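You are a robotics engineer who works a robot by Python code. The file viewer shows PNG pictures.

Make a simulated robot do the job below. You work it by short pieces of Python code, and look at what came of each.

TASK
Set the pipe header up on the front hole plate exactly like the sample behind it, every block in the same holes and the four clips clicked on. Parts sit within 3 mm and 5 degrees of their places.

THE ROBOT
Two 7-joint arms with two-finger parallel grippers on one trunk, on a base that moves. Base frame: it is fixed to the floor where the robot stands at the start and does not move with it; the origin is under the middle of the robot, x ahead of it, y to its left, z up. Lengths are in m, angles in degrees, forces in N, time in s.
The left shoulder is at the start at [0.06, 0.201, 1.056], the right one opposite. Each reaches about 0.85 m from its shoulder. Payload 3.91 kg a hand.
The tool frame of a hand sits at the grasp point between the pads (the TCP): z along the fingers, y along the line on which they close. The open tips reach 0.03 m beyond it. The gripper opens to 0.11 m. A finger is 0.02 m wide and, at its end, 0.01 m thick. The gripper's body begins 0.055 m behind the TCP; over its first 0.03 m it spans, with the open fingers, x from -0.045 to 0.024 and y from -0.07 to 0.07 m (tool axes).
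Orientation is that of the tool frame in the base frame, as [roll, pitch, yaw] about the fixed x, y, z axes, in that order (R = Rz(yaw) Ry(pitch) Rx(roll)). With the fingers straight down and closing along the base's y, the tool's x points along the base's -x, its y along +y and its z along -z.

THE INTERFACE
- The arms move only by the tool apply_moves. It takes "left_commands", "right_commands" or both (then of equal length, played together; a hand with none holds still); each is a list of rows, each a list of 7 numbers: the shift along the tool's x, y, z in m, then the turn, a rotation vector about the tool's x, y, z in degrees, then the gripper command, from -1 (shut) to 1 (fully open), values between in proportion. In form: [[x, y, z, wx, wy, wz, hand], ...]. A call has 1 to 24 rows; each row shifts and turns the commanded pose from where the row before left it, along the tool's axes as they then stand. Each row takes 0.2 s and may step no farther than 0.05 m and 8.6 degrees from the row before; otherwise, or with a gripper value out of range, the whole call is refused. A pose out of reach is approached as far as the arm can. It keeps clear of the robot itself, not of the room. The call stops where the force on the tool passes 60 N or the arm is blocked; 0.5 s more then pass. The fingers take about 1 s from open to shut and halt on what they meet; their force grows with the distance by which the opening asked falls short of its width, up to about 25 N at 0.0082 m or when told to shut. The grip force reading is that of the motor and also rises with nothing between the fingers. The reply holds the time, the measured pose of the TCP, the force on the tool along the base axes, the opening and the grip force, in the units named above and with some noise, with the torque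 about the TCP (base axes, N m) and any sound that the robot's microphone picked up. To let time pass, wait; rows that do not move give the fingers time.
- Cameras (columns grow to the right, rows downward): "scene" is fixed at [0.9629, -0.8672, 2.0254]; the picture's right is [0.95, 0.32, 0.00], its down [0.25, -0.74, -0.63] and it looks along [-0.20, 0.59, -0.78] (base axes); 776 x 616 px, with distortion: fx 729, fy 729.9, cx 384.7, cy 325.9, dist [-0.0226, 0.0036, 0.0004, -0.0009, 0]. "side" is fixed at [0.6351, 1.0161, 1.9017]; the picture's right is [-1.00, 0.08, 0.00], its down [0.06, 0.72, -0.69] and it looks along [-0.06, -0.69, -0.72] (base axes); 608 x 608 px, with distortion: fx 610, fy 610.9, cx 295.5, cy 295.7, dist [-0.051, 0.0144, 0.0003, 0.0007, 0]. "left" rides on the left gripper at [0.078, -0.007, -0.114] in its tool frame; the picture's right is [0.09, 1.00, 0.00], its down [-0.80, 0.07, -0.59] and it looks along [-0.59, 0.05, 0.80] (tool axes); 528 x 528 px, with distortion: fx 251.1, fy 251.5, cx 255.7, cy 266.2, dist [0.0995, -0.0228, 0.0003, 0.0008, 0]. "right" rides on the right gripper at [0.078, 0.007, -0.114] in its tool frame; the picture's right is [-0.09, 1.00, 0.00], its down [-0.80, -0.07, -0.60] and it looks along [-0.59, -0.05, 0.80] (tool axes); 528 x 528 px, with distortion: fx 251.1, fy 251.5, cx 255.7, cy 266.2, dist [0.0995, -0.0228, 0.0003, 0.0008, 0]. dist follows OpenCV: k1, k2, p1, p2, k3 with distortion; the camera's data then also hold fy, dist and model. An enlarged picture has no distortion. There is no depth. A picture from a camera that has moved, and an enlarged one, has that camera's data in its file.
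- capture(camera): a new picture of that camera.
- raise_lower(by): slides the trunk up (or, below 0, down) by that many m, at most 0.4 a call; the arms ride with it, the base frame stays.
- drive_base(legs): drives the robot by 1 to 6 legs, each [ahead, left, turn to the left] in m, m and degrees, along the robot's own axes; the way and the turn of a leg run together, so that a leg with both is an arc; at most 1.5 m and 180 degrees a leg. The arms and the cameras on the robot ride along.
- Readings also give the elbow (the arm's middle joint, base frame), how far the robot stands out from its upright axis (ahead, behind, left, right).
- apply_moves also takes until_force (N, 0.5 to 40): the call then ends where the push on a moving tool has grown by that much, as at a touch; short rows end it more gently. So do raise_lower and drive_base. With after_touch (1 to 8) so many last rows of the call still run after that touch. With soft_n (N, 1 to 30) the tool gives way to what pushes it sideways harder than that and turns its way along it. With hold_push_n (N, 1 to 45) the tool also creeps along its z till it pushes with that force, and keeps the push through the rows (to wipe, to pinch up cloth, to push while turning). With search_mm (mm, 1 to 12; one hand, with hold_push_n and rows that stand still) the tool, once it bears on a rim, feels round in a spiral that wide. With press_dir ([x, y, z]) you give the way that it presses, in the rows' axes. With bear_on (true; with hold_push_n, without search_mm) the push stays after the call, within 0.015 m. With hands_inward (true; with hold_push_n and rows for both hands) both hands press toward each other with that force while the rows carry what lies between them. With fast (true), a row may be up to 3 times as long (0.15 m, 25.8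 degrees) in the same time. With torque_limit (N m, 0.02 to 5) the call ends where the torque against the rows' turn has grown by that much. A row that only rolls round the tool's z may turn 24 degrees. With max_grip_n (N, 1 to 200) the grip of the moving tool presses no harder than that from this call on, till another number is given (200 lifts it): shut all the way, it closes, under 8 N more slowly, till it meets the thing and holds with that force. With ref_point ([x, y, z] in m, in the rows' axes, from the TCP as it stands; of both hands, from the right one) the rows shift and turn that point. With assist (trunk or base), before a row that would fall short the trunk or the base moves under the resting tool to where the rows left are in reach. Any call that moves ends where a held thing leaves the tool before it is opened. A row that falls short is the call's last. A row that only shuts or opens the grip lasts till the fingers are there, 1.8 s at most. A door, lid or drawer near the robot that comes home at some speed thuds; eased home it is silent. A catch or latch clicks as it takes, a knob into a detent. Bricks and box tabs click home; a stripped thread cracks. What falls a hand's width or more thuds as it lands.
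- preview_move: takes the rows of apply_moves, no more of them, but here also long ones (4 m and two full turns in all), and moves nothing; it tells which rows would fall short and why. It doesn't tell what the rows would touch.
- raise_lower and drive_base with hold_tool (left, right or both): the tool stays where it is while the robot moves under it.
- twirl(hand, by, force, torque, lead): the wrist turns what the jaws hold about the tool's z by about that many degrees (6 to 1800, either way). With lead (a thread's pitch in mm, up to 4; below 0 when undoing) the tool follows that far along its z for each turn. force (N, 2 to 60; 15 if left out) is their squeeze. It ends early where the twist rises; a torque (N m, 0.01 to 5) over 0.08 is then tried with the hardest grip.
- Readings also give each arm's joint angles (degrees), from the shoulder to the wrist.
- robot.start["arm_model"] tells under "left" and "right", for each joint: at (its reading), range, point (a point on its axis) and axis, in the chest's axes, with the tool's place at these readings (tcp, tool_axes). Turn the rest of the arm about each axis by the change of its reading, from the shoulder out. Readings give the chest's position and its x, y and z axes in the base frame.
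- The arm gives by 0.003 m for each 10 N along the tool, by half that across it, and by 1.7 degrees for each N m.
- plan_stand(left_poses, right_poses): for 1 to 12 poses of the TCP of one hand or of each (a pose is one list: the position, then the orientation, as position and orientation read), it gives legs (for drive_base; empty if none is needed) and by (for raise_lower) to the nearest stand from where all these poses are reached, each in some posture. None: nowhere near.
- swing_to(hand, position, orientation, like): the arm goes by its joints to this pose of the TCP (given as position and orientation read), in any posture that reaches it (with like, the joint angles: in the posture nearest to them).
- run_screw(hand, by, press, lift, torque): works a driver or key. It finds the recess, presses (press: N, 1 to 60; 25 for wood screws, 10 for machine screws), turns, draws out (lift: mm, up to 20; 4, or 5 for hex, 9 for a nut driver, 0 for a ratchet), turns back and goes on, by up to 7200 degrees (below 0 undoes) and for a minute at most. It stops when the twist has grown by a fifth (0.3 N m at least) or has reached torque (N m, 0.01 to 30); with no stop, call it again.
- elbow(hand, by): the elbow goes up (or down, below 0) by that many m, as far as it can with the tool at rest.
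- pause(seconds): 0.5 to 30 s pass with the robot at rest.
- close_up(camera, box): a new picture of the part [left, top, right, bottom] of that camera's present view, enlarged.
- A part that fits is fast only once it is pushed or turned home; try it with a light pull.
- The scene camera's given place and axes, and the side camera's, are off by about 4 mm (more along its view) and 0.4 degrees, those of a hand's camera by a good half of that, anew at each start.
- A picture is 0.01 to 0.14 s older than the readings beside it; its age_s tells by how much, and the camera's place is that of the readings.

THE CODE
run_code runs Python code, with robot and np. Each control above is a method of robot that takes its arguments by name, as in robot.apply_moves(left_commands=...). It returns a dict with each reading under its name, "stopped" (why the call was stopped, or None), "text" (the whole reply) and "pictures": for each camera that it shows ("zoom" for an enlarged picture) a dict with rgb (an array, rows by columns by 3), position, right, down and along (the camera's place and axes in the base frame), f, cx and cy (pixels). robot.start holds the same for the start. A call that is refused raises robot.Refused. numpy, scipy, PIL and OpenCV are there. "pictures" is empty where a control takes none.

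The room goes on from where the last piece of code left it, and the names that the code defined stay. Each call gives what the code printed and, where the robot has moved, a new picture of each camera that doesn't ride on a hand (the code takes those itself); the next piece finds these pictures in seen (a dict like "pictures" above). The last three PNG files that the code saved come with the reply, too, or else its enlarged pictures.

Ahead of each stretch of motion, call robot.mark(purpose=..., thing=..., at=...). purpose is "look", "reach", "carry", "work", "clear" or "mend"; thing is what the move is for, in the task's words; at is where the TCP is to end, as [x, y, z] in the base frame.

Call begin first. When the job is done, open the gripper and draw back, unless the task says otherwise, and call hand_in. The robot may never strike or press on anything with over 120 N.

Request:
begin()

```text
The code runs in /workdir/runs/start0.
time: 0.0
left_position: [0.3783, 0.2372, 1.1724]
left_orientation: [-179.9, -0.1, -180.0]
left_ft_force: [-0.9, 0.4, 0.0]
left_moment: [-0.04, 0.0, -0.07]
left_gripper_width: 0.1102
left_grasp_force: 0.1
left_joint angles: [-11.7, 2.5, 2.2, 91.6, -19.5, 90.8, 14.6]
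left_elbow: [0.0754, 0.3141, 1.3726]
right_position: [0.3638, -0.0966, 1.1496]
right_orientation: [-180.0, -0.1, -179.9]
right_ft_force: [-0.6, 0.8, 0.2]
right_moment: [-0.01, 0.02, 0.0]
right_gripper_width: 0.1099
right_grasp_force: 0.1
right_joint angles: [-25.5, 11.0, 9.3, 95.2, -18.2, 85.9, 38.1]
right_elbow: [0.1185, -0.2888, 1.3771]
trunk travel left (down, up): [-0.5, 0.09]
robot x, y, heading: [0.002, -0.0028, 0.2]
stands out: [0.424, 0.287, 0.384, 0.363]
chest position: [0.001, -0.0002, 1.0545]
chest axes: [[1.0, 0.0, -0.0012], [0.0, 1.0, -0.0003], [0.0012, 0.0003, 1.0]]
at 0 s; pictures: scene, side
```

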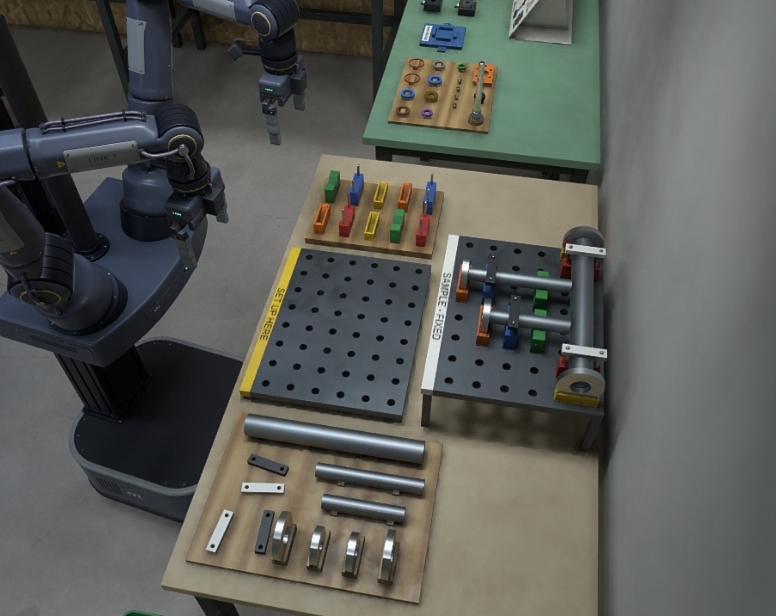

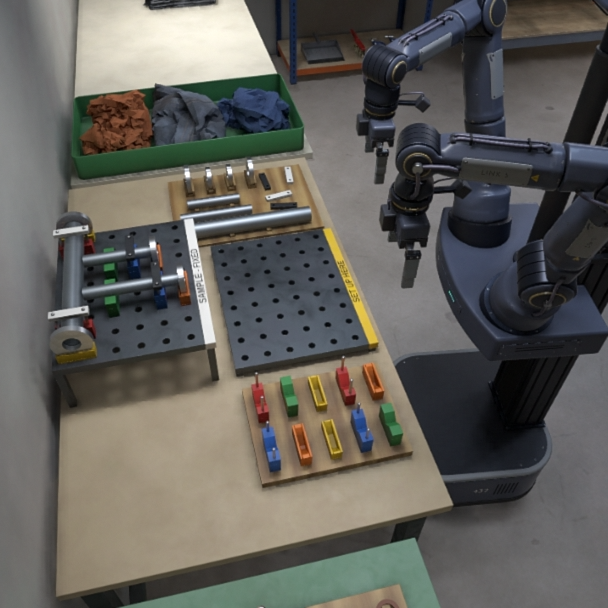

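```python
import cv2, json
from PIL import Image
print(robot.start.keys())
for k,v in robot.start['pictures'].items():
    print(k,{a:b for a,b in v.items() if a!='rgb'})
print(robot.start['arm_model'])
def save(p,name):
    Image.fromarray(np.asarray(p['rgb']).astype(np.uint8)).save(name)
Z={}
def zoom(cam,box,name):
    r=robot.close_up(camera=cam,box=box)
    p=r['pictures']['zoom']; Z[name]=p; save(p,name+'.png')
    print(name,p['rgb'].shape,{a:b for a,b in p.items() if a!='rgb'})
    return p
zoom('scene',[420,215,620,415],'s_sample')
zoom('side',[35,200,225,390],'d_sample')
zoom('scene',[295,140,455,280],'s_blocks')
```

```text
dict_keys(['stopped', 'text', 'time', 'left_position', 'left_orientation', 'left_ft_force', 'left_moment', 'left_gripper_width', 'left_grasp_force', 'left_joint angles', 'left_elbow', 'right_position', 'right_orientation', 'right_ft_force', 'right_moment', 'right_gripper_width', 'right_grasp_force', 'right_joint angles', 'right_elbow', 'trunk travel left (down, up)', 'robot x, y, heading', 'stands out', 'chest position', 'chest axes', 'pictures', 'arm_model'])
scene {'position': array([ 0.9629, -0.8672,  2.0254]), 'right': array([0.9477, 0.3193, 0.    ]), 'down': array([ 0.2487, -0.7382, -0.627 ]), 'along': array([-0.2002,  0.5942, -0.779 ]), 'f': 729.0, 'cx': 384.7, 'cy': 325.9, 'fy': 729.9, 'dist': array([-0.0226,  0.0036,  0.0004, -0.0009,  0.    ]), 'model': 'radial', 'age_s': 0.017}
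right {'position': array([ 0.2874, -0.0898,  1.2638]), 'right': array([ 0.0875,  0.9962, -0.0016]), 'down': array([ 0.8017, -0.0694,  0.5937]), 'along': array([ 0.5913, -0.0532, -0.8047]), 'f': 251.1, 'cx': 255.7, 'cy': 266.2, 'fy': 251.5, 'dist': array([ 0.0995, -0.0228,  0.0003,  0.0008,  0.    ]), 'model': 'radial', 'age_s': 0.031}
left {'position': array([0.3003, 0.2294, 1.2871]), 'right': array([-0.0869,  0.9962,  0.0012]), 'down': array([0.8024, 0.0693, 0.5927]), 'along': array([ 0.5904,  0.0525, -0.8053]), 'f': 251.1, 'cx': 255.7, 'cy': 266.2, 'fy': 251.5, 'dist': array([ 0.0995, -0.0228,  0.0003,  0.0008,  0.    ]), 'model': 'radial', 'age_s': 0.039}
side {'position': array([0.6351, 1.0161, 1.9017]), 'right': array([-0.9966,  0.0821,  0.    ]), 'down': array([ 0.0595,  0.7224, -0.6889]), 'along': array([-0.0566, -0.6866, -0.7248]), 'f': 610.0, 'cx': 295.5, 'cy': 295.7, 'fy': 610.9, 'dist': array([-0.051 ,  0.0144,  0.0003,  0.0007,  0.    ]), 'model': 'radial', 'age_s': 0.038}
{'left': {'at': [-11.73, 2.52, 2.24, 91.64, -19.54, 90.82, 14.55], 'range': [[-129.0, 129.0], [-84.0, 118.0], [-147.0, 147.0], [2.0, 152.0], [-164.0, 164.0], [-115.0, 115.0], [-172.0, 172.0]], 'point': [[0.0589, 0.146, -0.1509], [0.0587, 0.2011, 0.0003], [0.063, 0.235, 0.0958], [0.0729, 0.314, 0.3186], [0.1695, 0.2889, 0.3202], [0.3748, 0.2356, 0.3235], [0.3749, 0.2356, 0.2535]], 'axis': [[-0.0011, 0.3427, 0.9395], [0.2038, 0.9198, -0.3352], [-0.0419, -0.3339, -0.9417], [0.2418, 0.9111, -0.3338], [-0.9678, 0.2512, -0.0156], [0.2512, 0.9679, 0.0007], [-0.0014, -0.0003, 1.0]], 'slides': [False, False, False, False, False, False, False], 'tcp': [0.3751, 0.2357, 0.1185], 'tool_axes': [[-1.0, 0.0, -0.0014], [0.0, 1.0, 0.0003], [0.0014, 0.0003, -1.0]]}, 'right': {'at': [-25.54, 10.99, 9.33, 95.25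, -18.16, 85.95, 38.1], 'range': [[-129.0, 129.0], [-84.0, 118.0], [-147.0, 147.0], [2.0, 152.0], [-164.0, 164.0], [-115.0, 115.0], [-172.0, 172.0]], 'point': [[0.0589, -0.1465, -0.1509], [0.0587, -0.2017, 0.0002], [0.076, -0.228, 0.0966], [0.1165, -0.2894, 0.3215], [0.1949, -0.228, 0.3146], [0.3614, -0.0974, 0.2999], [0.3615, -0.0974, 0.2299]], 'axis': [[0.0011, 0.3432, -0.9393], [-0.4315, 0.8475, 0.3091], [0.1709, -0.2596, 0.9505], [-0.5694, 0.7613, 0.3103], [0.7851, 0.6155, -0.0693], [-0.617, 0.787, -0.0006], [0.0014, 0.0004, -1.0]], 'slides': [False, False, False, False, False, False, False], 'tcp': [0.3617, -0.0974, 0.0949], 'tool_axes': [[-1.0, 0.0001, -0.0014], [0.0001, 1.0, 0.0004], [0.0014, 0.0004, -1.0]]}}
s_sample (616, 776, 3) {'position': array([ 0.9629, -0.8672,  2.0254]), 'right': array([0.9477, 0.3193, 0.    ]), 'down': array([ 0.2487, -0.7382, -0.627 ]), 'along': array([-0.2002,  0.5942, -0.779 ]), 'f': 2238.8, 'cx': -29.0, 'cy': 341.4, 'age_s': 0.017}
d_sample (608, 608, 3) {'position': array([0.6351, 1.0161, 1.9017]), 'right': array([-0.9966,  0.0821,  0.    ]), 'down': array([ 0.0595,  0.7224, -0.6889]), 'along': array([-0.0566, -0.6866, -0.7248]), 'f': 1923.4, 'cx': 830.5, 'cy': 306.1, 'age_s': 0.038}
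s_blocks (616, 776, 3) {'position': array([ 0.9629, -0.8672,  2.0254]), 'right': array([0.9477, 0.3193, 0.    ]), 'down': array([ 0.2487, -0.7382, -0.627 ]), 'along': array([-0.2002,  0.5942, -0.779 ]), 'f': 3200.8, 'cx': 430.2, 'cy': 817.0, 'age_s': 0.017}
at 0 s; pictures: s_sample.png, d_sample.png, s_blocks.png
```

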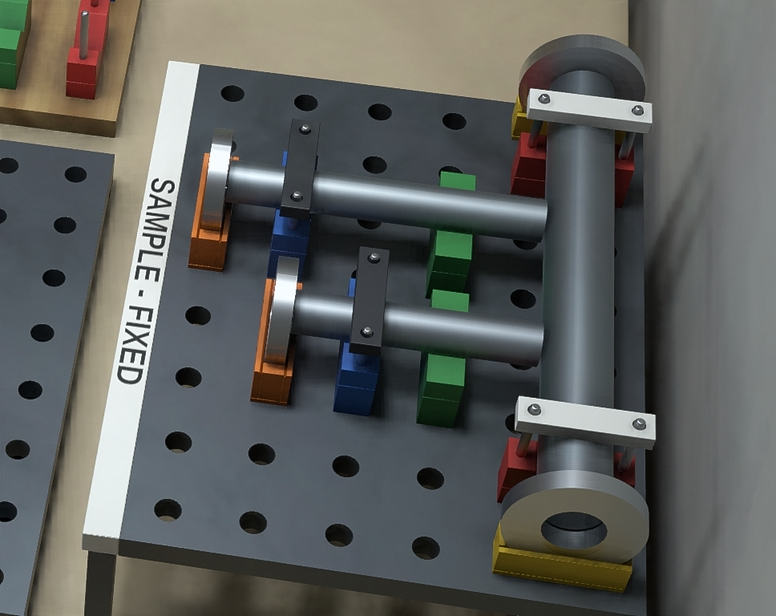

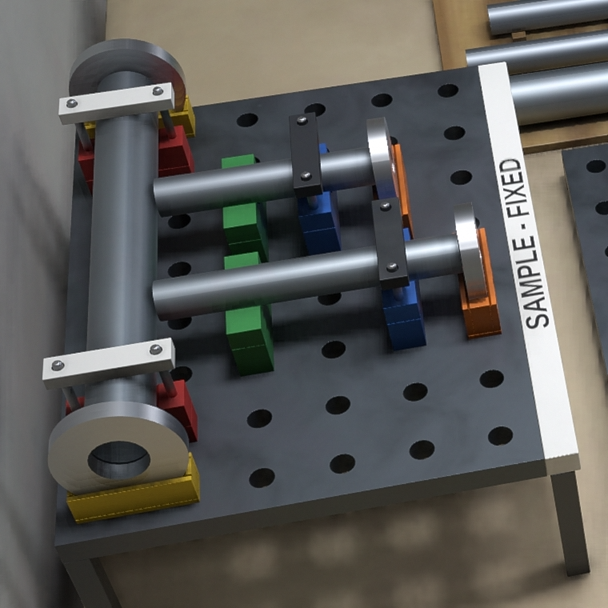

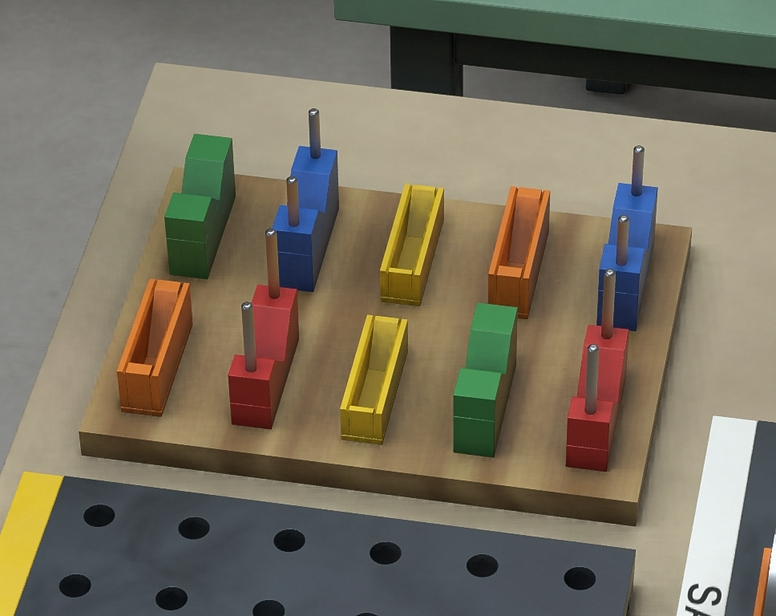

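```python
zoom('scene',[175,400,455,616],'s_parts')
zoom('side',[160,150,325,260],'d_parts')
zoom('side',[235,345,420,495],'d_blocks')
```

```text
s_parts (616, 776, 3) {'position': array([ 0.9629, -0.8672,  2.0254]), 'right': array([0.9477, 0.3193, 0.    ]), 'down': array([ 0.2487, -0.7382, -0.627 ]), 'along': array([-0.2002,  0.5942, -0.779 ]), 'f': 2012.2, 'cx': 580.9, 'cy': -195.9, 'age_s': 0.017}
d_parts (608, 608, 3) {'position': array([0.6351, 1.0161, 1.9017]), 'right': array([-0.9966,  0.0821,  0.    ]), 'down': array([ 0.0595,  0.7224, -0.6889]), 'along': array([-0.0566, -0.6866, -0.7248]), 'f': 2235.0, 'cx': 499.4, 'cy': 637.3, 'age_s': 0.038}
d_blocks (608, 608, 3) {'position': array([0.6351, 1.0161, 1.9017]), 'right': array([-0.9966,  0.0821,  0.    ]), 'down': array([ 0.0595,  0.7224, -0.6889]), 'along': array([-0.0566, -0.6866, -0.7248]), 'f': 1992.0, 'cx': 198.8, 'cy': -103.7, 'age_s': 0.038}
at 0 s; pictures: s_parts.png, d_parts.png, d_blocks.png
```

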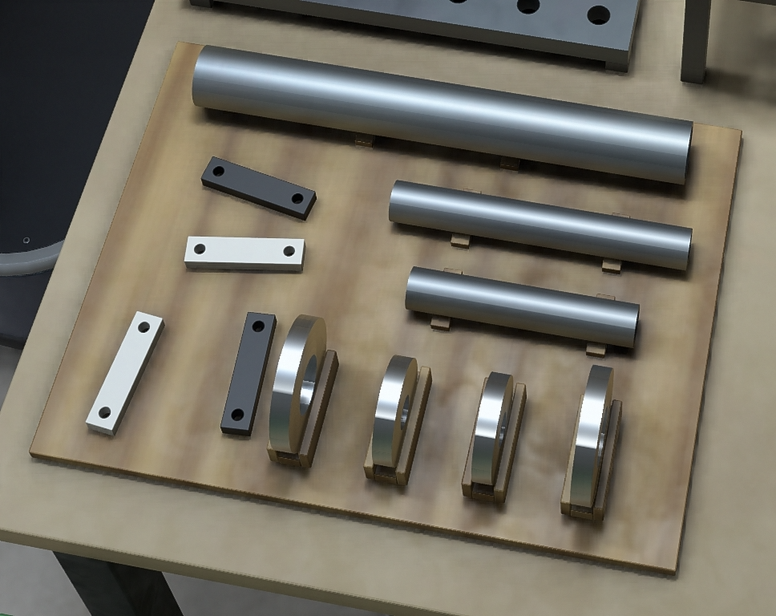

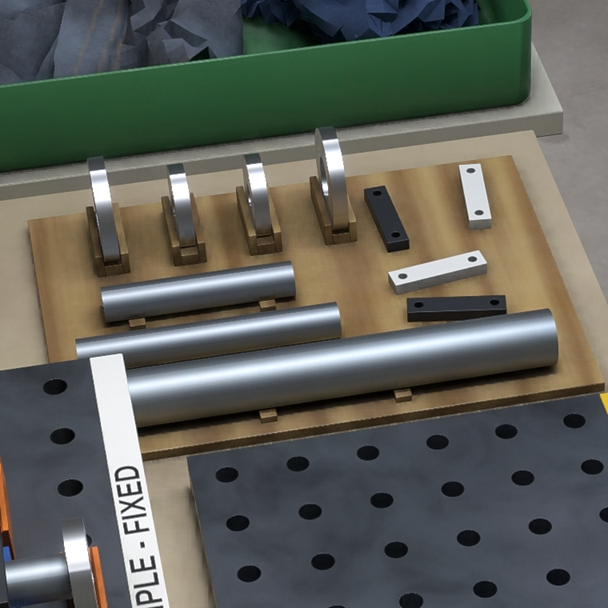

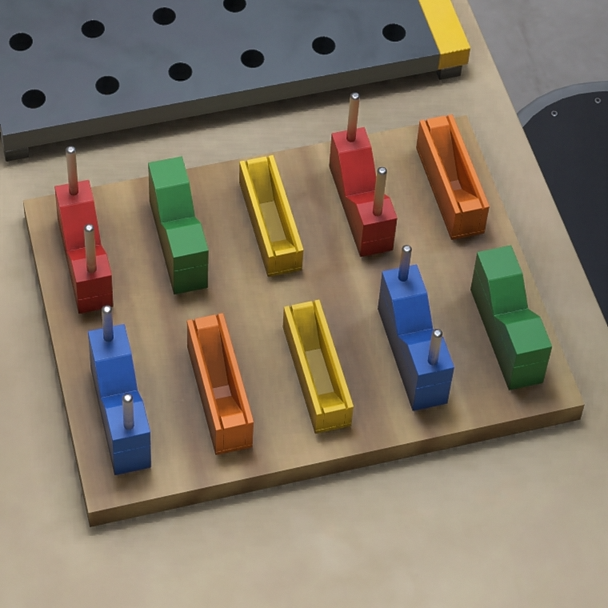

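```python
zoom('scene',[230,235,445,425],'s_plate')
for c in ['left','right']:
    p=robot.capture(camera=c)['pictures'][c]; Z[c+'0']=p; save(p,c+'0.png')
```

```text
s_plate (616, 776, 3) {'position': array([ 0.9629, -0.8672,  2.0254]), 'right': array([0.9477, 0.3193, 0.    ]), 'down': array([ 0.2487, -0.7382, -0.627 ]), 'along': array([-0.2002,  0.5942, -0.779 ]), 'f': 2362.6, 'cx': 541.0, 'cy': 294.5, 'age_s': 0.017}
at 0 s; pictures: s_plate.png, left0.png, right0.png
```

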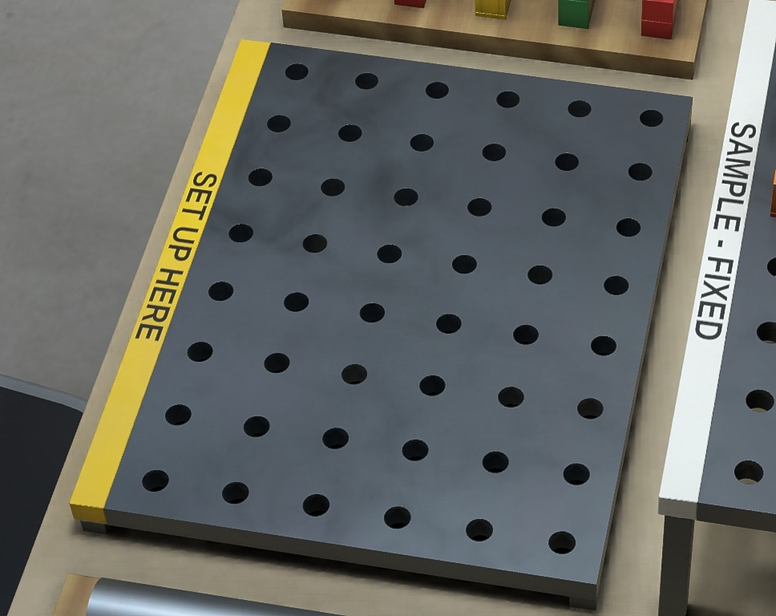

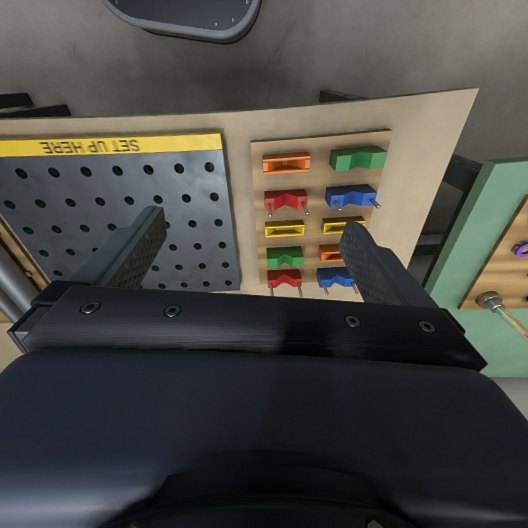

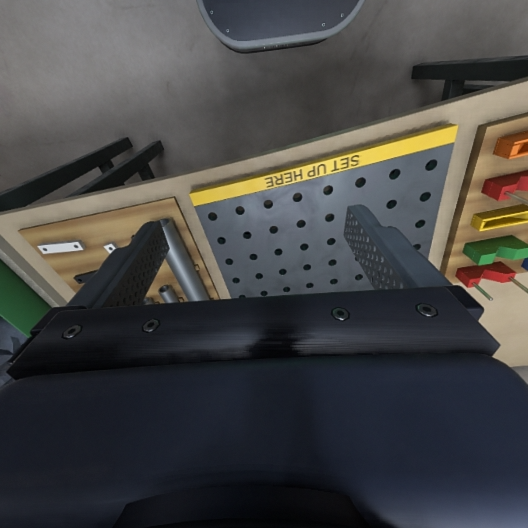

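```python
from scipy.optimize import least_squares
from scipy.spatial.transform import Rotation as Rot
def camR(p): return np.array([p['right'],p['down'],p['along']],float)
def proj(p,X):
    X=np.atleast_2d(np.array(X,float)); c=(X-np.array(p['position']))@camR(p).T
    x=c[:,0]/c[:,2]; y=c[:,1]/c[:,2]
    if 'dist' in p and p['dist'] is not None:
        k1,k2,p1,p2,k3=p['dist']; r2=x*x+y*y; rad=1+k1*r2+k2*r2*r2+k3*r2**3
        x,y=x*rad+2*p1*x*y+p2*(r2+2*x*x), y*rad+p1*(r2+2*y*y)+2*p2*x*y
    return np.stack([p['f']*x+p['cx'],p.get('fy',p['f'])*y+p['cy']],1)
def ray(p,uv):
    uv=np.array(uv,float)
    if 'dist' in p and p['dist'] is not None:
        K=np.array([[p['f'],0,p['cx']],[0,p.get('fy',p['f']),p['cy']],[0,0,1]])
        x,y=cv2.undistortPointsIter(uv.reshape(1,1,2),K,np.array(p['dist']),None,None,(3,50,1e-10)).ravel()
    else:
        x=(uv[0]-p['cx'])/p['f']; y=(uv[1]-p['cy'])/p.get('fy',p['f'])
    d=np.linalg.inv(camR(p))@np.array([x,y,1.]); return d/np.linalg.norm(d)
def onz(p,uv,z):
    d=ray(p,uv); o=np.array(p['position']); return o+d*(z-o[2])/d[2]
def tri(obs):
    A=np.zeros((3,3));b=np.zeros(3)
    for p,uv in obs:
        d=ray(p,uv);M=np.eye(3)-np.outer(d,d);A+=M;b+=M@np.array(p['position'])
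    X=np.linalg.solve(A,b)
    return X,[np.round(proj(p,X)[0]-uv,1) for p,uv in obs]
zoom('side',[200,215,390,385],'d_plate')
zoom('left',[0,120,250,300],'l_plate')
zoom('right',[180,110,470,310],'r_plate')
```

```text
d_plate (608, 608, 3) {'position': array([0.6351, 1.0161, 1.9017]), 'right': array([-0.9966,  0.0821,  0.    ]), 'down': array([ 0.0595,  0.7224, -0.6889]), 'along': array([-0.0566, -0.6866, -0.7248]), 'f': 1947.5, 'cx': 305.7, 'cy': 290.2, 'age_s': 0.038}
l_plate (528, 528, 3) {'position': array([0.3003, 0.2294, 1.2871]), 'right': array([-0.0869,  0.9962,  0.0012]), 'down': array([0.8024, 0.0693, 0.5927]), 'along': array([ 0.5904,  0.0525, -0.8053]), 'f': 568.1, 'cx': 540.5, 'cy': 386.2, 'age_s': 0.039}
r_plate (528, 528, 3) {'position': array([ 0.2874, -0.0898,  1.2638]), 'right': array([ 0.0875,  0.9962, -0.0016]), 'down': array([ 0.8017, -0.0694,  0.5937]), 'along': array([ 0.5913, -0.0532, -0.8047]), 'f': 478.1, 'cx': 142.5, 'cy': 365.8, 'age_s': 0.031}
at 0 s; pictures: d_plate.png, l_plate.png, r_plate.png
```

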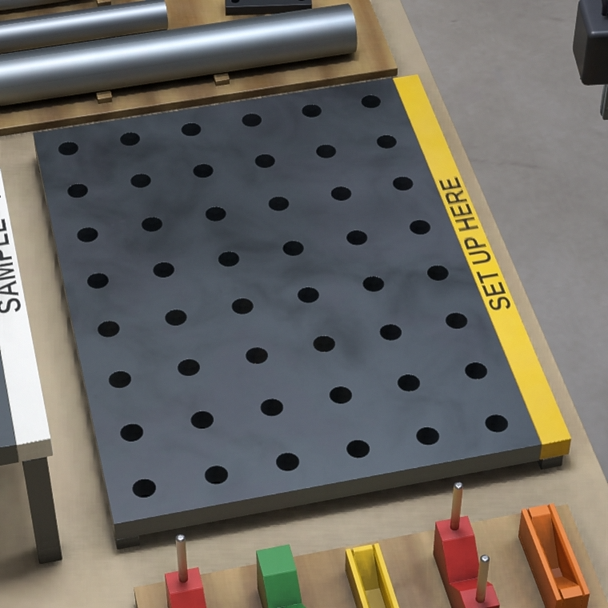

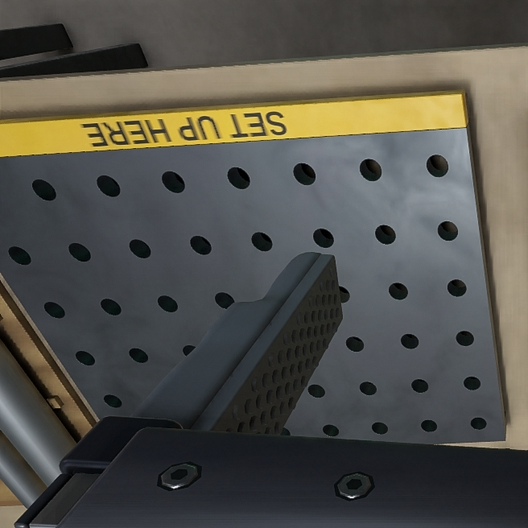

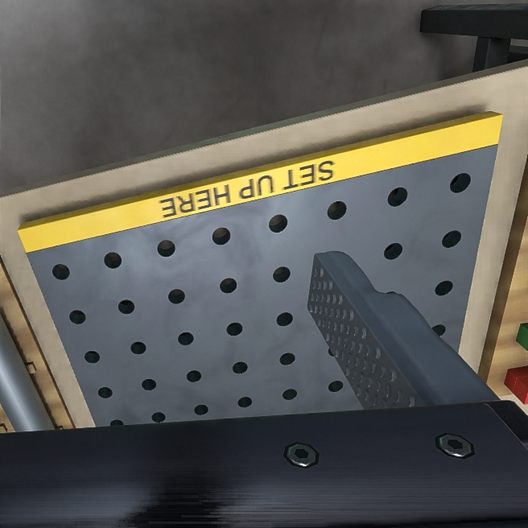

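```python
cs={ (0,0):((155,481),(371,101)),(5,0):((562,542),(68,148)),(0,7):((296,71),(496,423)),(5,7):((651,118),(144,488))}
for k,(a,b) in cs.items(): print(k,tri([(Z['s_plate'],a),(Z['d_plate'],b)]))
def holecent(p,uv,r=18):
    g=cv2.cvtColor(np.asarray(p['rgb']).astype(np.uint8),cv2.COLOR_RGB2GRAY).astype(float)
    u,v=int(round(uv[0])),int(round(uv[1]))
    if u-r<0 or v-r<0 or u+r>=g.shape[1] or v+r>=g.shape[0]: return None
    w=g[v-r:v+r+1,u-r:u+r+1]
    bg=np.median(np.r_[w[0],w[-1],w[:,0],w[:,-1]]); lo=np.percentile(w,3)
    m=(cv2.GaussianBlur(w,(0,0),0.7)<(bg+lo)/2+ (bg-lo)*0.08).astype(np.uint8)
    cn,_=cv2.findContours(m,cv2.RETR_EXTERNAL,cv2.CHAIN_APPROX_NONE)
    if not cn: return None
    c=max(cn,key=cv2.contourArea)
    if len(c)<12: return None
    if c[:,0,:].min()==0 or c[:,0,:].max()==2*r: return None
    h=cv2.convexHull(c); M=cv2.moments(h)
    el=cv2.fitEllipse(c)
    return np.array([M['m10']/M['m00']+u-r,M['m01']/M['m00']+v-r]),el[1],cv2.contourArea(c)/cv2.contourArea(h)
```

```text
(0, 0) (array([ 0.48554923, -0.18312655,  0.85403433]), [array([-4.8, -1.5]), array([-3.4,  1.3])])
(5, 0) (array([ 0.73125063, -0.14688889,  0.85433899]), [array([-3.2, -0.6]), array([-2.3,  0.6])])
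(0, 7) (array([0.43453105, 0.16168338, 0.85224421]), [array([-4.5, -1.5]), array([-4.3,  1.7])])
(5, 7) (array([0.68024662, 0.19750609, 0.85155957]), [array([-3.8, -0.7]), array([-3.8,  0.9])])
at 0 s; pictures: none, as the robot has not moved
```

```python
def grid(g,i,j):
    c,s=np.cos(g[3]),np.sin(g[3]); return np.array([g[0]+0.05*(c*i-s*j),g[1]+0.05*(s*i+c*j),g[2]])
def adj(p,d):
    q=dict(p); R=Rot.from_rotvec(d[3:6]).as_matrix()
    q['position']=np.array(p['position'])+d[:3]
    Rm=camR(p); U,S,Vt=np.linalg.svd(Rm); Rm=U@Vt
    q['right'],q['down'],q['along']=[R@a for a in Rm]
    return q
g0=np.array([0.485,-0.183,0.853,np.radians(8.4)])
OBS={}
import itertools
for n,r in [('s_plate',22),('d_plate',20),('l_plate',19),('r_plate',17)]:
    p=Z[n]; L=[]
    im=np.asarray(p['rgb']).astype(np.uint8).copy()
    for i in range(6):
        for j in range(8):
            uv=proj(p,grid(g0,i,j))[0]
            h=holecent(p,uv,r)
            if h is None or h[2]<0.9 or max(h[1])>30 or min(h[1])<7 or np.linalg.norm(h[0]-uv)>9: continue
            L.append((i,j,h[0])); cv2.circle(im,tuple(int(round(x)) for x in h[0]),2,(255,0,0),-1)
    OBS[n]=L; print(n,len(L)); Image.fromarray(im).save('o_'+n+'.png')
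names=list(OBS)
def res(x):
    r=[]
    for k,n in enumerate(names):
        d=x[4+6*k:10+6*k]; q=adj(Z[n],d)
        for i,j,uv in OBS[n]: r+=list((proj(q,grid(x,i,j))[0]-uv)/0.5)
        s=1 if k<2 else 0.55
        r+=list(d[:3]/(0.003*s))+list(d[3:]/np.radians(0.3*s))
    return np.array(r)
sol=least_squares(res,np.r_[g0,np.zeros(24)],loss='soft_l1')
x=sol.x; print(x[:3],np.degrees(x[3])); 
for k,n in enumerate(names):
    d=x[4+6*k:10+6*k]; q=adj(Z[n],d)
    e=np.array([proj(q,grid(x,i,j))[0]-uv for i,j,uv in OBS[n]])
    print(n,np.round(d[:3]*1000,1),np.round(np.degrees(d[3:]),2),np.sqrt((e**2).mean()),np.abs(e).max())
cov=np.linalg.inv(sol.jac.T@sol.jac); print(np.sqrt(np.diag(cov))[:4])
```

```text
s_plate 48
d_plate 48
l_plate 2
r_plate 8
[ 0.47521083 -0.18286603  0.84999671] 8.349714544984252
s_plate [-1.  -7.8  6.7] [0.04 0.26 0.12] 0.07723128136643423 0.17198291894794693
d_plate [-2.2  0.9  3.1] [ 0.2   0.07 -0.18] 0.08984280824455082 0.2624886362286247
l_plate [ 0.1  0.1 -0.3] [0.02 0.01 0.01] 0.060984047799049076 0.0915046585315622
r_plate [ 0.8  0.5 -1.8] [0.03 0.01 0.02] 0.1474762631894975 0.4906756950075817
[0.00154144 0.00151008 0.00197455 0.002041  ]
at 0 s; pictures: o_d_plate.png, o_l_plate.png, o_r_plate.png
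```

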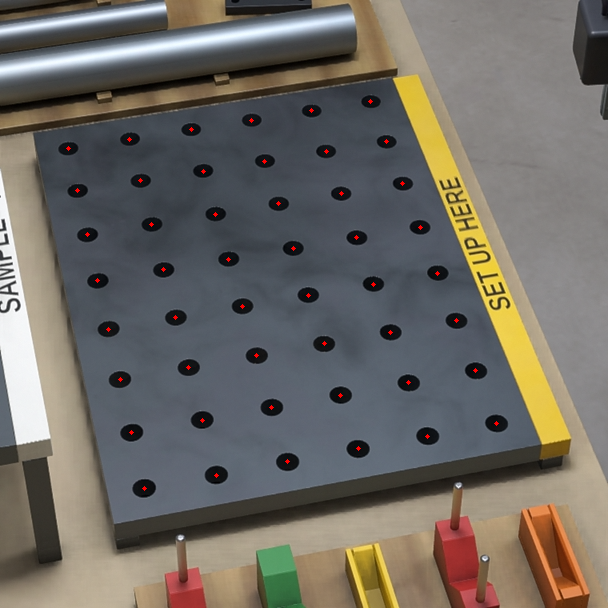

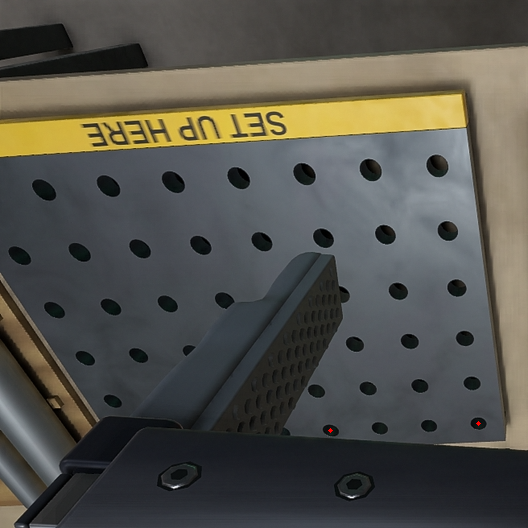

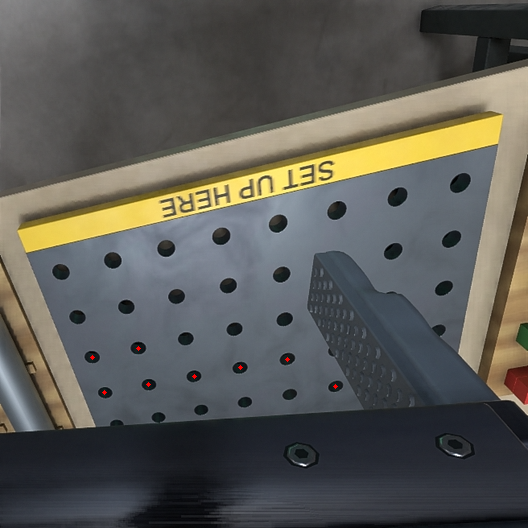

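```python
for n,r in [('l_plate',19),('r_plate',17)]:
    k=names.index(n); p=adj(Z[n],x[4+6*k:10+6*k]); L=[]
    im=np.asarray(p['rgb']).astype(np.uint8).copy()
    for i in range(6):
        for j in range(8):
            uv=proj(p,grid(x,i,j))[0]
            h=holecent(p,uv,r)
            if h is None or h[2]<0.9 or max(h[1])>30 or min(h[1])<7 or np.linalg.norm(h[0]-uv)>3: continue
            L.append((i,j,h[0])); cv2.circle(im,tuple(int(round(x)) for x in h[0]),2,(255,0,0),-1)
    OBS[n]=L; print(n,len(L)); Image.fromarray(im).save('o_'+n+'.png')
sol=least_squares(res,x,loss='soft_l1')
x=sol.x; print(x[:3],np.degrees(x[3])); 
for k,n in enumerate(names):
    d=x[4+6*k:10+6*k]; q=adj(Z[n],d)
    e=np.array([proj(q,grid(x,i,j))[0]-uv for i,j,uv in OBS[n]])
    print(n,np.round(d[:3]*1000,1),np.round(np.degrees(d[3:]),2),np.sqrt((e**2).mean()),np.abs(e).max())
cov=np.linalg.inv(sol.jac.T@sol.jac); print(np.sqrt(np.diag(cov))[:4])
```

```text
l_plate 32
r_plate 30
[ 0.47547769 -0.18166666  0.850361  ] 8.31010917488094
s_plate [-1.2 -7.   7. ] [0.04 0.26 0.08] 0.07742430522543364 0.17354881102465924
d_plate [-1.3  1.9  3.5] [ 0.2   0.07 -0.22] 0.08927144546463385 0.26770740719820196
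l_plate [ 0.  -0.5 -0.1] [ 0.21 -0.06  0.04] 0.15196879187797238 0.7101908547867879
r_plate [ 0.8  1.  -2.7] [ 0.1  -0.11  0.04] 0.30111885758850876 1.741344469603689
[0.00127937 0.00137126 0.00158387 0.0015759 ]
at 0 s; pictures: o_l_plate.png, o_r_plate.png
```

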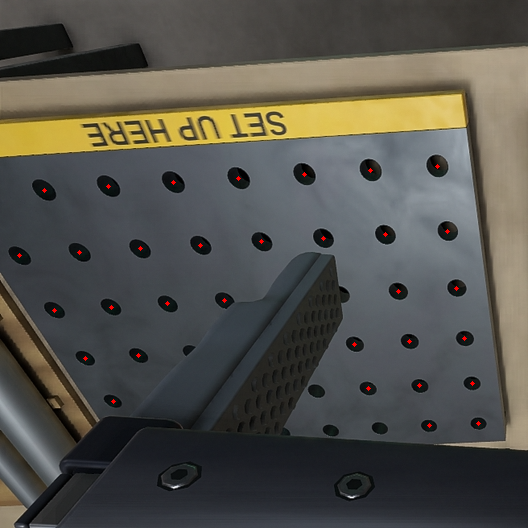

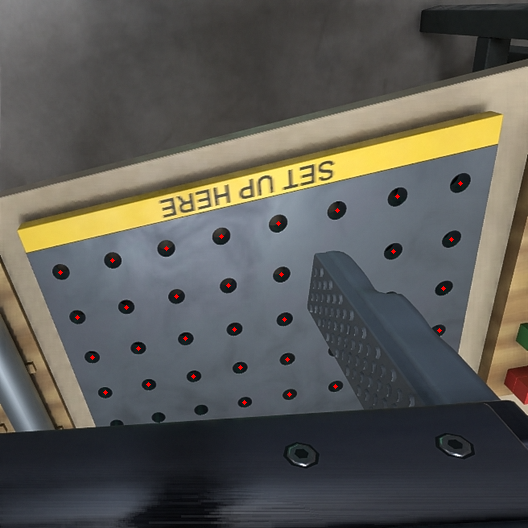

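```python
G=x[:4].copy()
CAL={'scene':x[4:10].copy(),'side':x[10:16].copy()}
def zoom(cam,box,name,sv=True):
    r=robot.close_up(camera=cam,box=box)
    p=r['pictures']['zoom']
    if cam in CAL: p=adj(p,CAL[cam])
    Z[name]=p
    if sv: save(p,name+'.png')
    return p
for n in list(Z):
    if n.startswith('s_'): Z[n]=adj(Z[n],CAL['scene'])
    if n.startswith('d_'): Z[n]=adj(Z[n],CAL['side'])
def Rp(g=None):
    g=G if g is None else g
    return Rot.from_euler('z',g[3]).as_matrix()
def toP(X,g=None):
    g=G if g is None else g
    return (np.array(X)-g[:3])@Rp(g)*1000
def toB(U,g=None):
    g=G if g is None else g
    return np.array(U,float)/1000@Rp(g).T+g[:3]
np.set_printoptions(precision=4,suppress=True,linewidth=160)
for a,b in [((167,510),(448,90)),((426,547),(247,120)),((231,93),(500,435)),((454,121),(262,477))]:
    X,e=tri([(Z['s_sample'],a),(Z['d_sample'],b)]); print(toP(X),e)
zoom('scene',[440,240,560,365],'s_s1')
zoom('scene',[520,215,620,315],'s_s2')
zoom('scene',[520,315,620,415],'s_s3')
```

```text
[354.7022  -0.2664  99.8952] [array([-0.1, -0. ]), array([-0.1,  0. ])]
[505.0719   0.4147 100.058 ] [array([-0.4, -0. ]), array([-0.3,  0. ])]
[354.5461 349.7909 100.2426] [array([0.5, 0.1]), array([ 0.5, -0.1])]
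[504.8196 349.7693 100.1331] [array([-0.3,  0. ]), array([-0.3,  0. ])]
at 0 s; pictures: s_s1.png, s_s2.png, s_s3.png
```

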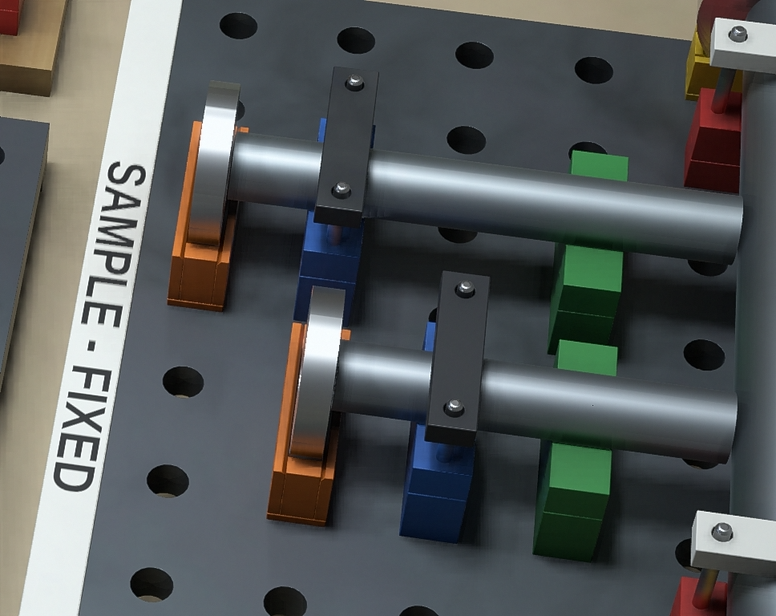

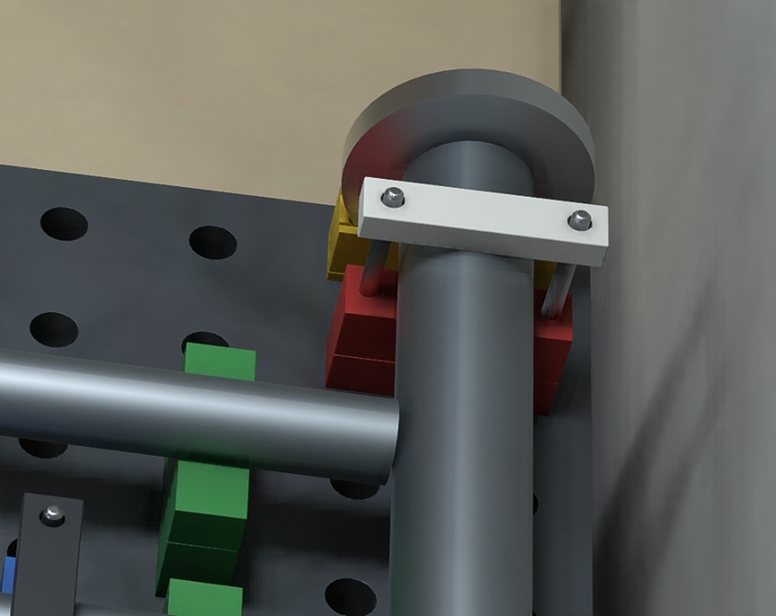

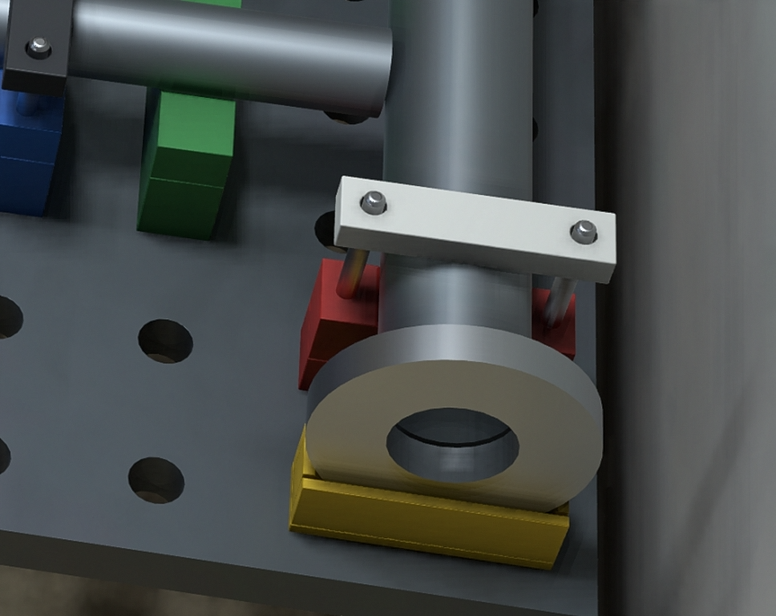

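```python
zoom('side',[95,225,205,335],'d_s1')
zoom('side',[40,280,130,370],'d_s2')
zoom('side',[40,205,130,295],'d_s3')
```

```text
at 0 s; pictures: d_s1.png, d_s2.png, d_s3.png
```

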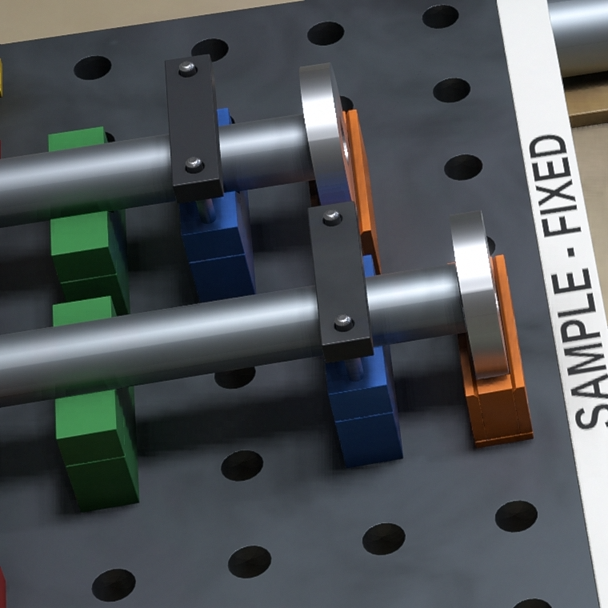

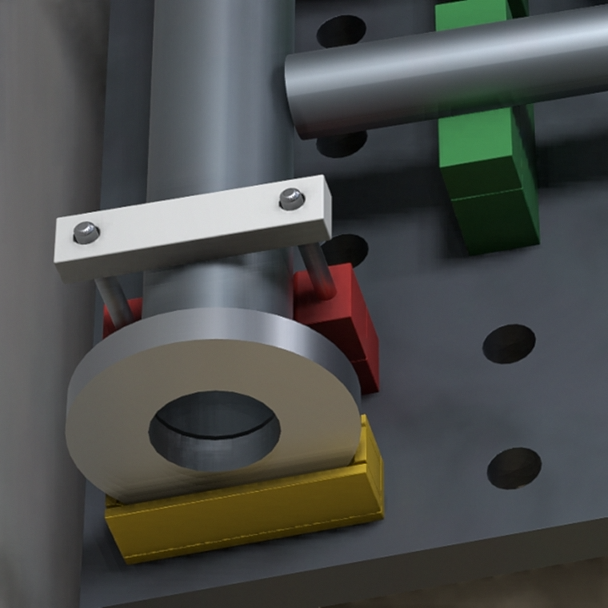

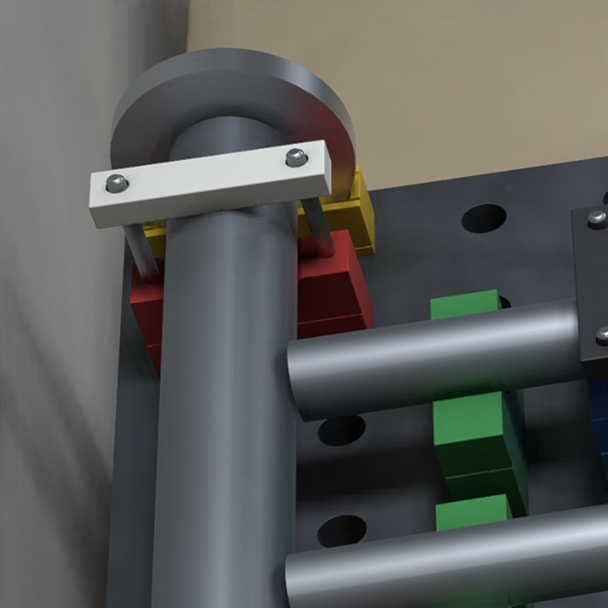

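```python
SO=np.array([355,0,100.])
def onw(p,uv,w): return toP(onz(p,uv,G[2]+w/1000))
def S0(n,uv,w=0): return onw(Z[n],uv,100+w)-SO
def ST(*obs):
    X,e=tri([(Z[n],uv) for n,uv in obs]); return toP(X)-SO,e
def onplane(p,uv,axis,val):
    o=toP(p['position']); d=ray(p,uv)@Rp(); return o+d*(val-o[axis])/d[axis]
def SP(n,uv,axis,val): return onplane(Z[n],uv,axis,val+SO[axis])-SO
print('bottom corners')
for lab,n,pts in [('orange long','s_s1',[(167,304),(222,310)]),('orange short','s_s1',[(267,518),(326,526)]),('blue short','s_s1',[(400,535),(460,542)]),('green short','s_s1',[(533,553),(593,560)]),
  ('green long','s_s1',[(549,347)]),('yellow R','s_s3',[(289,529),(553,568)]),('red R','s_s3',[(299,388)]),('red L','s_s2',[(326,387),(550,414)]),('yellow L','s_s2',[(327,277)]),
  ('orange long','d_s1',[(476,446),(533,438)]),('blue long','d_s1',[(345,465),(403,458)]),('green long','d_s1',[(80,510),(139,501)]),('yellow L','d_s2',[(127,563),(384,517)]),('red L','d_s2',[(379,390)]),('yellow R','d_s3',[(375,252)]),('red R','d_s3',[(373,327)])]:
    print(lab,[np.round(S0(n,uv),1) for uv in pts])
print('pins')
print(ST(('s_s1',(355,79)),('d_s1',(344,320))))
print(ST(('s_s1',(341,187)),('d_s1',(333,214))))
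print(ST(('s_s1',(465,286)),('d_s1',(194,162))))
print(ST(('s_s1',(454,405)),('d_s1',(188,66))))
print(ST(('s_s2',(393,193)),('d_s2',(291,195))))
print(ST(('s_s2',(580,216)),('d_s2',(86,229))))
print(ST(('s_s3',(374,198)),('d_s3',(296,154))))
print(ST(('s_s3',(585,227)),('d_s3',(116,180))))
print('white clip corners')
print(ST(('s_s2',(365,177)),('d_s2',(326,217))),ST(('s_s2',(608,206)),('d_s2',(55,261))),ST(('s_s2',(359,218)),('d_s2',(324,175))),ST(('s_s2',(608,247)),('d_s2',(56,217))))
print('black clip')
print(ST(('s_s1',(443,270)),('d_s1',(220,179))),ST(('s_s1',(490,276)),('d_s1',(173,185))),ST(('s_s1',(426,426)),('d_s1',(211,54))),ST(('s_s1',(477,432)),('d_s1',(165,59))))
print('green tops')
print(ST(('s_s1',(559,340)),('d_s1',(109,247))),ST(('s_s1',(617,347)),('d_s1',(52,254))),ST(('s_s1',(549,488)),('d_s1',(103,127))),ST(('s_s1',(610,494)),('d_s1',(48,134))))
```

```text
bottom corners
orange long [array([-10.8, 188.8,  -0. ]), array([ 11.1, 189.5,  -0. ])]
orange short [array([39.4, 88.8, -0. ]), array([61.8, 89. , -0. ])]
blue short [array([89.7, 89.6, -0. ]), array([112.2,  90.3,  -0. ])]
green short [array([139.6,  90. ,  -0. ]), array([162. ,  90.7,  -0. ])]
green long [array([140. , 193.1,  -0. ])]
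yellow R [array([188.5, -10.2,  -0. ]), array([262.8, -10.2,  -0. ])]
red R [array([189.6,  39.9,  -0. ])]
red L [array([189.8, 289.6,  -0. ]), array([262. , 290.4,  -0. ])]
yellow L [array([188.5, 340.2,  -0. ])]
orange long [array([ 10.9, 260.6,  -0. ]), array([-11.1, 261.4,  -0. ])]
blue long [array([ 61.1, 259.1,  -0. ]), array([ 39. , 260.5,  -0. ])]
green long [array([161. , 259.4,  -0. ]), array([139. , 259.8,  -0. ])]
yellow L [array([261.7, 360.3,  -0. ]), array([188. , 360.1,  -0. ])]
red L [array([189. , 309.9,  -0. ])]
yellow R [array([187.9,   9.9,   0. ])]
red R [array([188.9,  50. ,  -0. ])]
pins
(array([ 49.7068, 254.4695,  72.4042]), [array([-1. , -0.1]), array([-1. ,  0.1])])
(array([ 49.4716, 196.0324,  72.3973]), [array([-1.1, -0.1]), array([-1.1,  0.2])])
(array([ 99.7085, 154.1119,  72.339 ]), [array([-0.6, -0. ]), array([-0.6,  0.1])])
(array([99.5865, 95.9606, 72.2217]), [array([-1.1, -0.1]), array([-1. ,  0.1])])
(array([195.646 , 300.1242,  79.873 ]), [array([-0.7,  0. ]), array([-0.7,  0. ])])
(array([253.5022, 300.175 ,  79.8142]), [array([-0.9,  0.1]), array([-1.1,  0. ])])
(array([195.6316,  50.2021,  79.9822]), [array([-1.1,  0. ]), array([-1.,  0.])])
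(array([253.7306,  50.2927,  80.014 ]), [array([-1.3,  0.1]), array([-1.1, -0. ])])
white clip corners
(array([186.7894, 308.5798,  77.1439]), [array([-2. ,  0.1]), array([-2.3,  0.1])]) (array([262.5887, 308.6223,  77.5008]), [array([-1.4,  0.1]), array([-1.5,  0. ])]) (array([186.5263, 290.8127,  76.3834]), [array([ 1.2, -0.1]), array([ 1.3, -0.1])]) (array([262.8539, 290.7398,  77.1456]), [array([-0.3,  0. ]), array([-0.4,  0. ])])
black clip
(array([ 90.9828, 163.1013,  69.5899]), [array([-1.3, -0.1]), array([-1.2,  0.1])]) (array([108.6594, 162.8648,  69.9847]), [array([-0.8, -0. ]), array([-0.8,  0.1])]) (array([90.5906, 86.9066, 69.1484]), [array([-0.9, -0. ]), array([-0.8,  0.1])]) (array([108.779 ,  86.7188,  69.9147]), [array([-1.2, -0.1]), array([-1.1,  0.1])])
green tops
(array([138.8857, 160.9574,  41.4179]), [array([-0.7, -0. ]), array([-0.7,  0.1])]) (array([160.5825, 160.6905,  42.1524]), [array([-0.7, -0. ]), array([-0.7,  0. ])]) (array([139.1399,  88.7982,  41.2253]), [array([-0.5, -0. ]), array([-0.5,  0. ])]) (array([160.9809,  89.1363,  42.1897]), [array([-1., -0.]), array([-1. ,  0.1])])
at 0 s; pictures: none, as the robot has not moved
```

```python
zoom('scene',[305,160,395,245],'s_b1')
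zoom('scene',[360,160,450,255],'s_b2')
zoom('left',[240,125,400,300],'l_b')
```

```text
at 0 s; pictures: s_b1.png, s_b2.png, l_b.png
```

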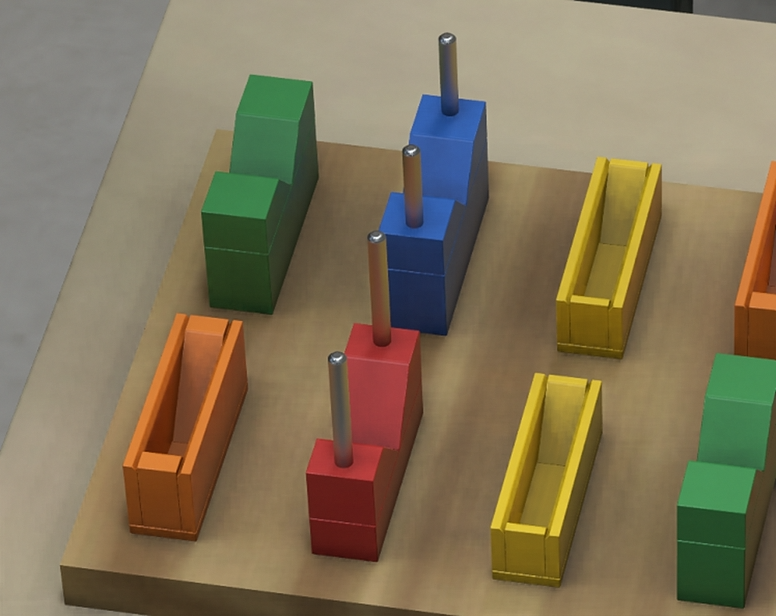

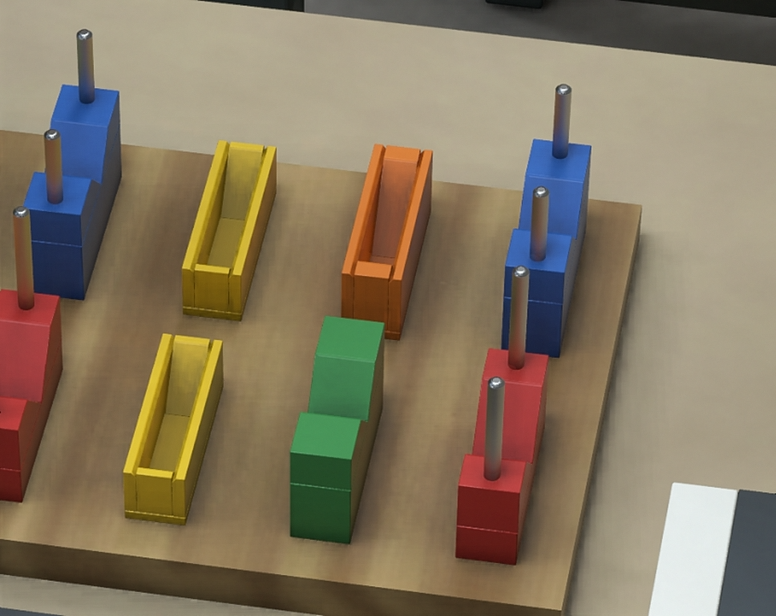

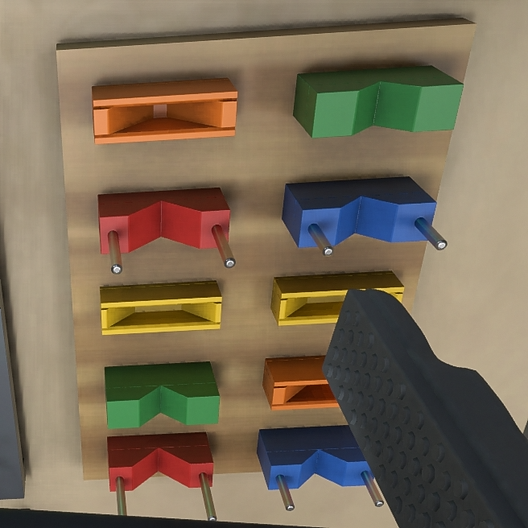

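```python
zoom('side',[240,365,350,480],'d_b1')
zoom('side',[305,350,415,465],'d_b2')
```

```text
at 0 s; pictures: d_b1.png, d_b2.png
```

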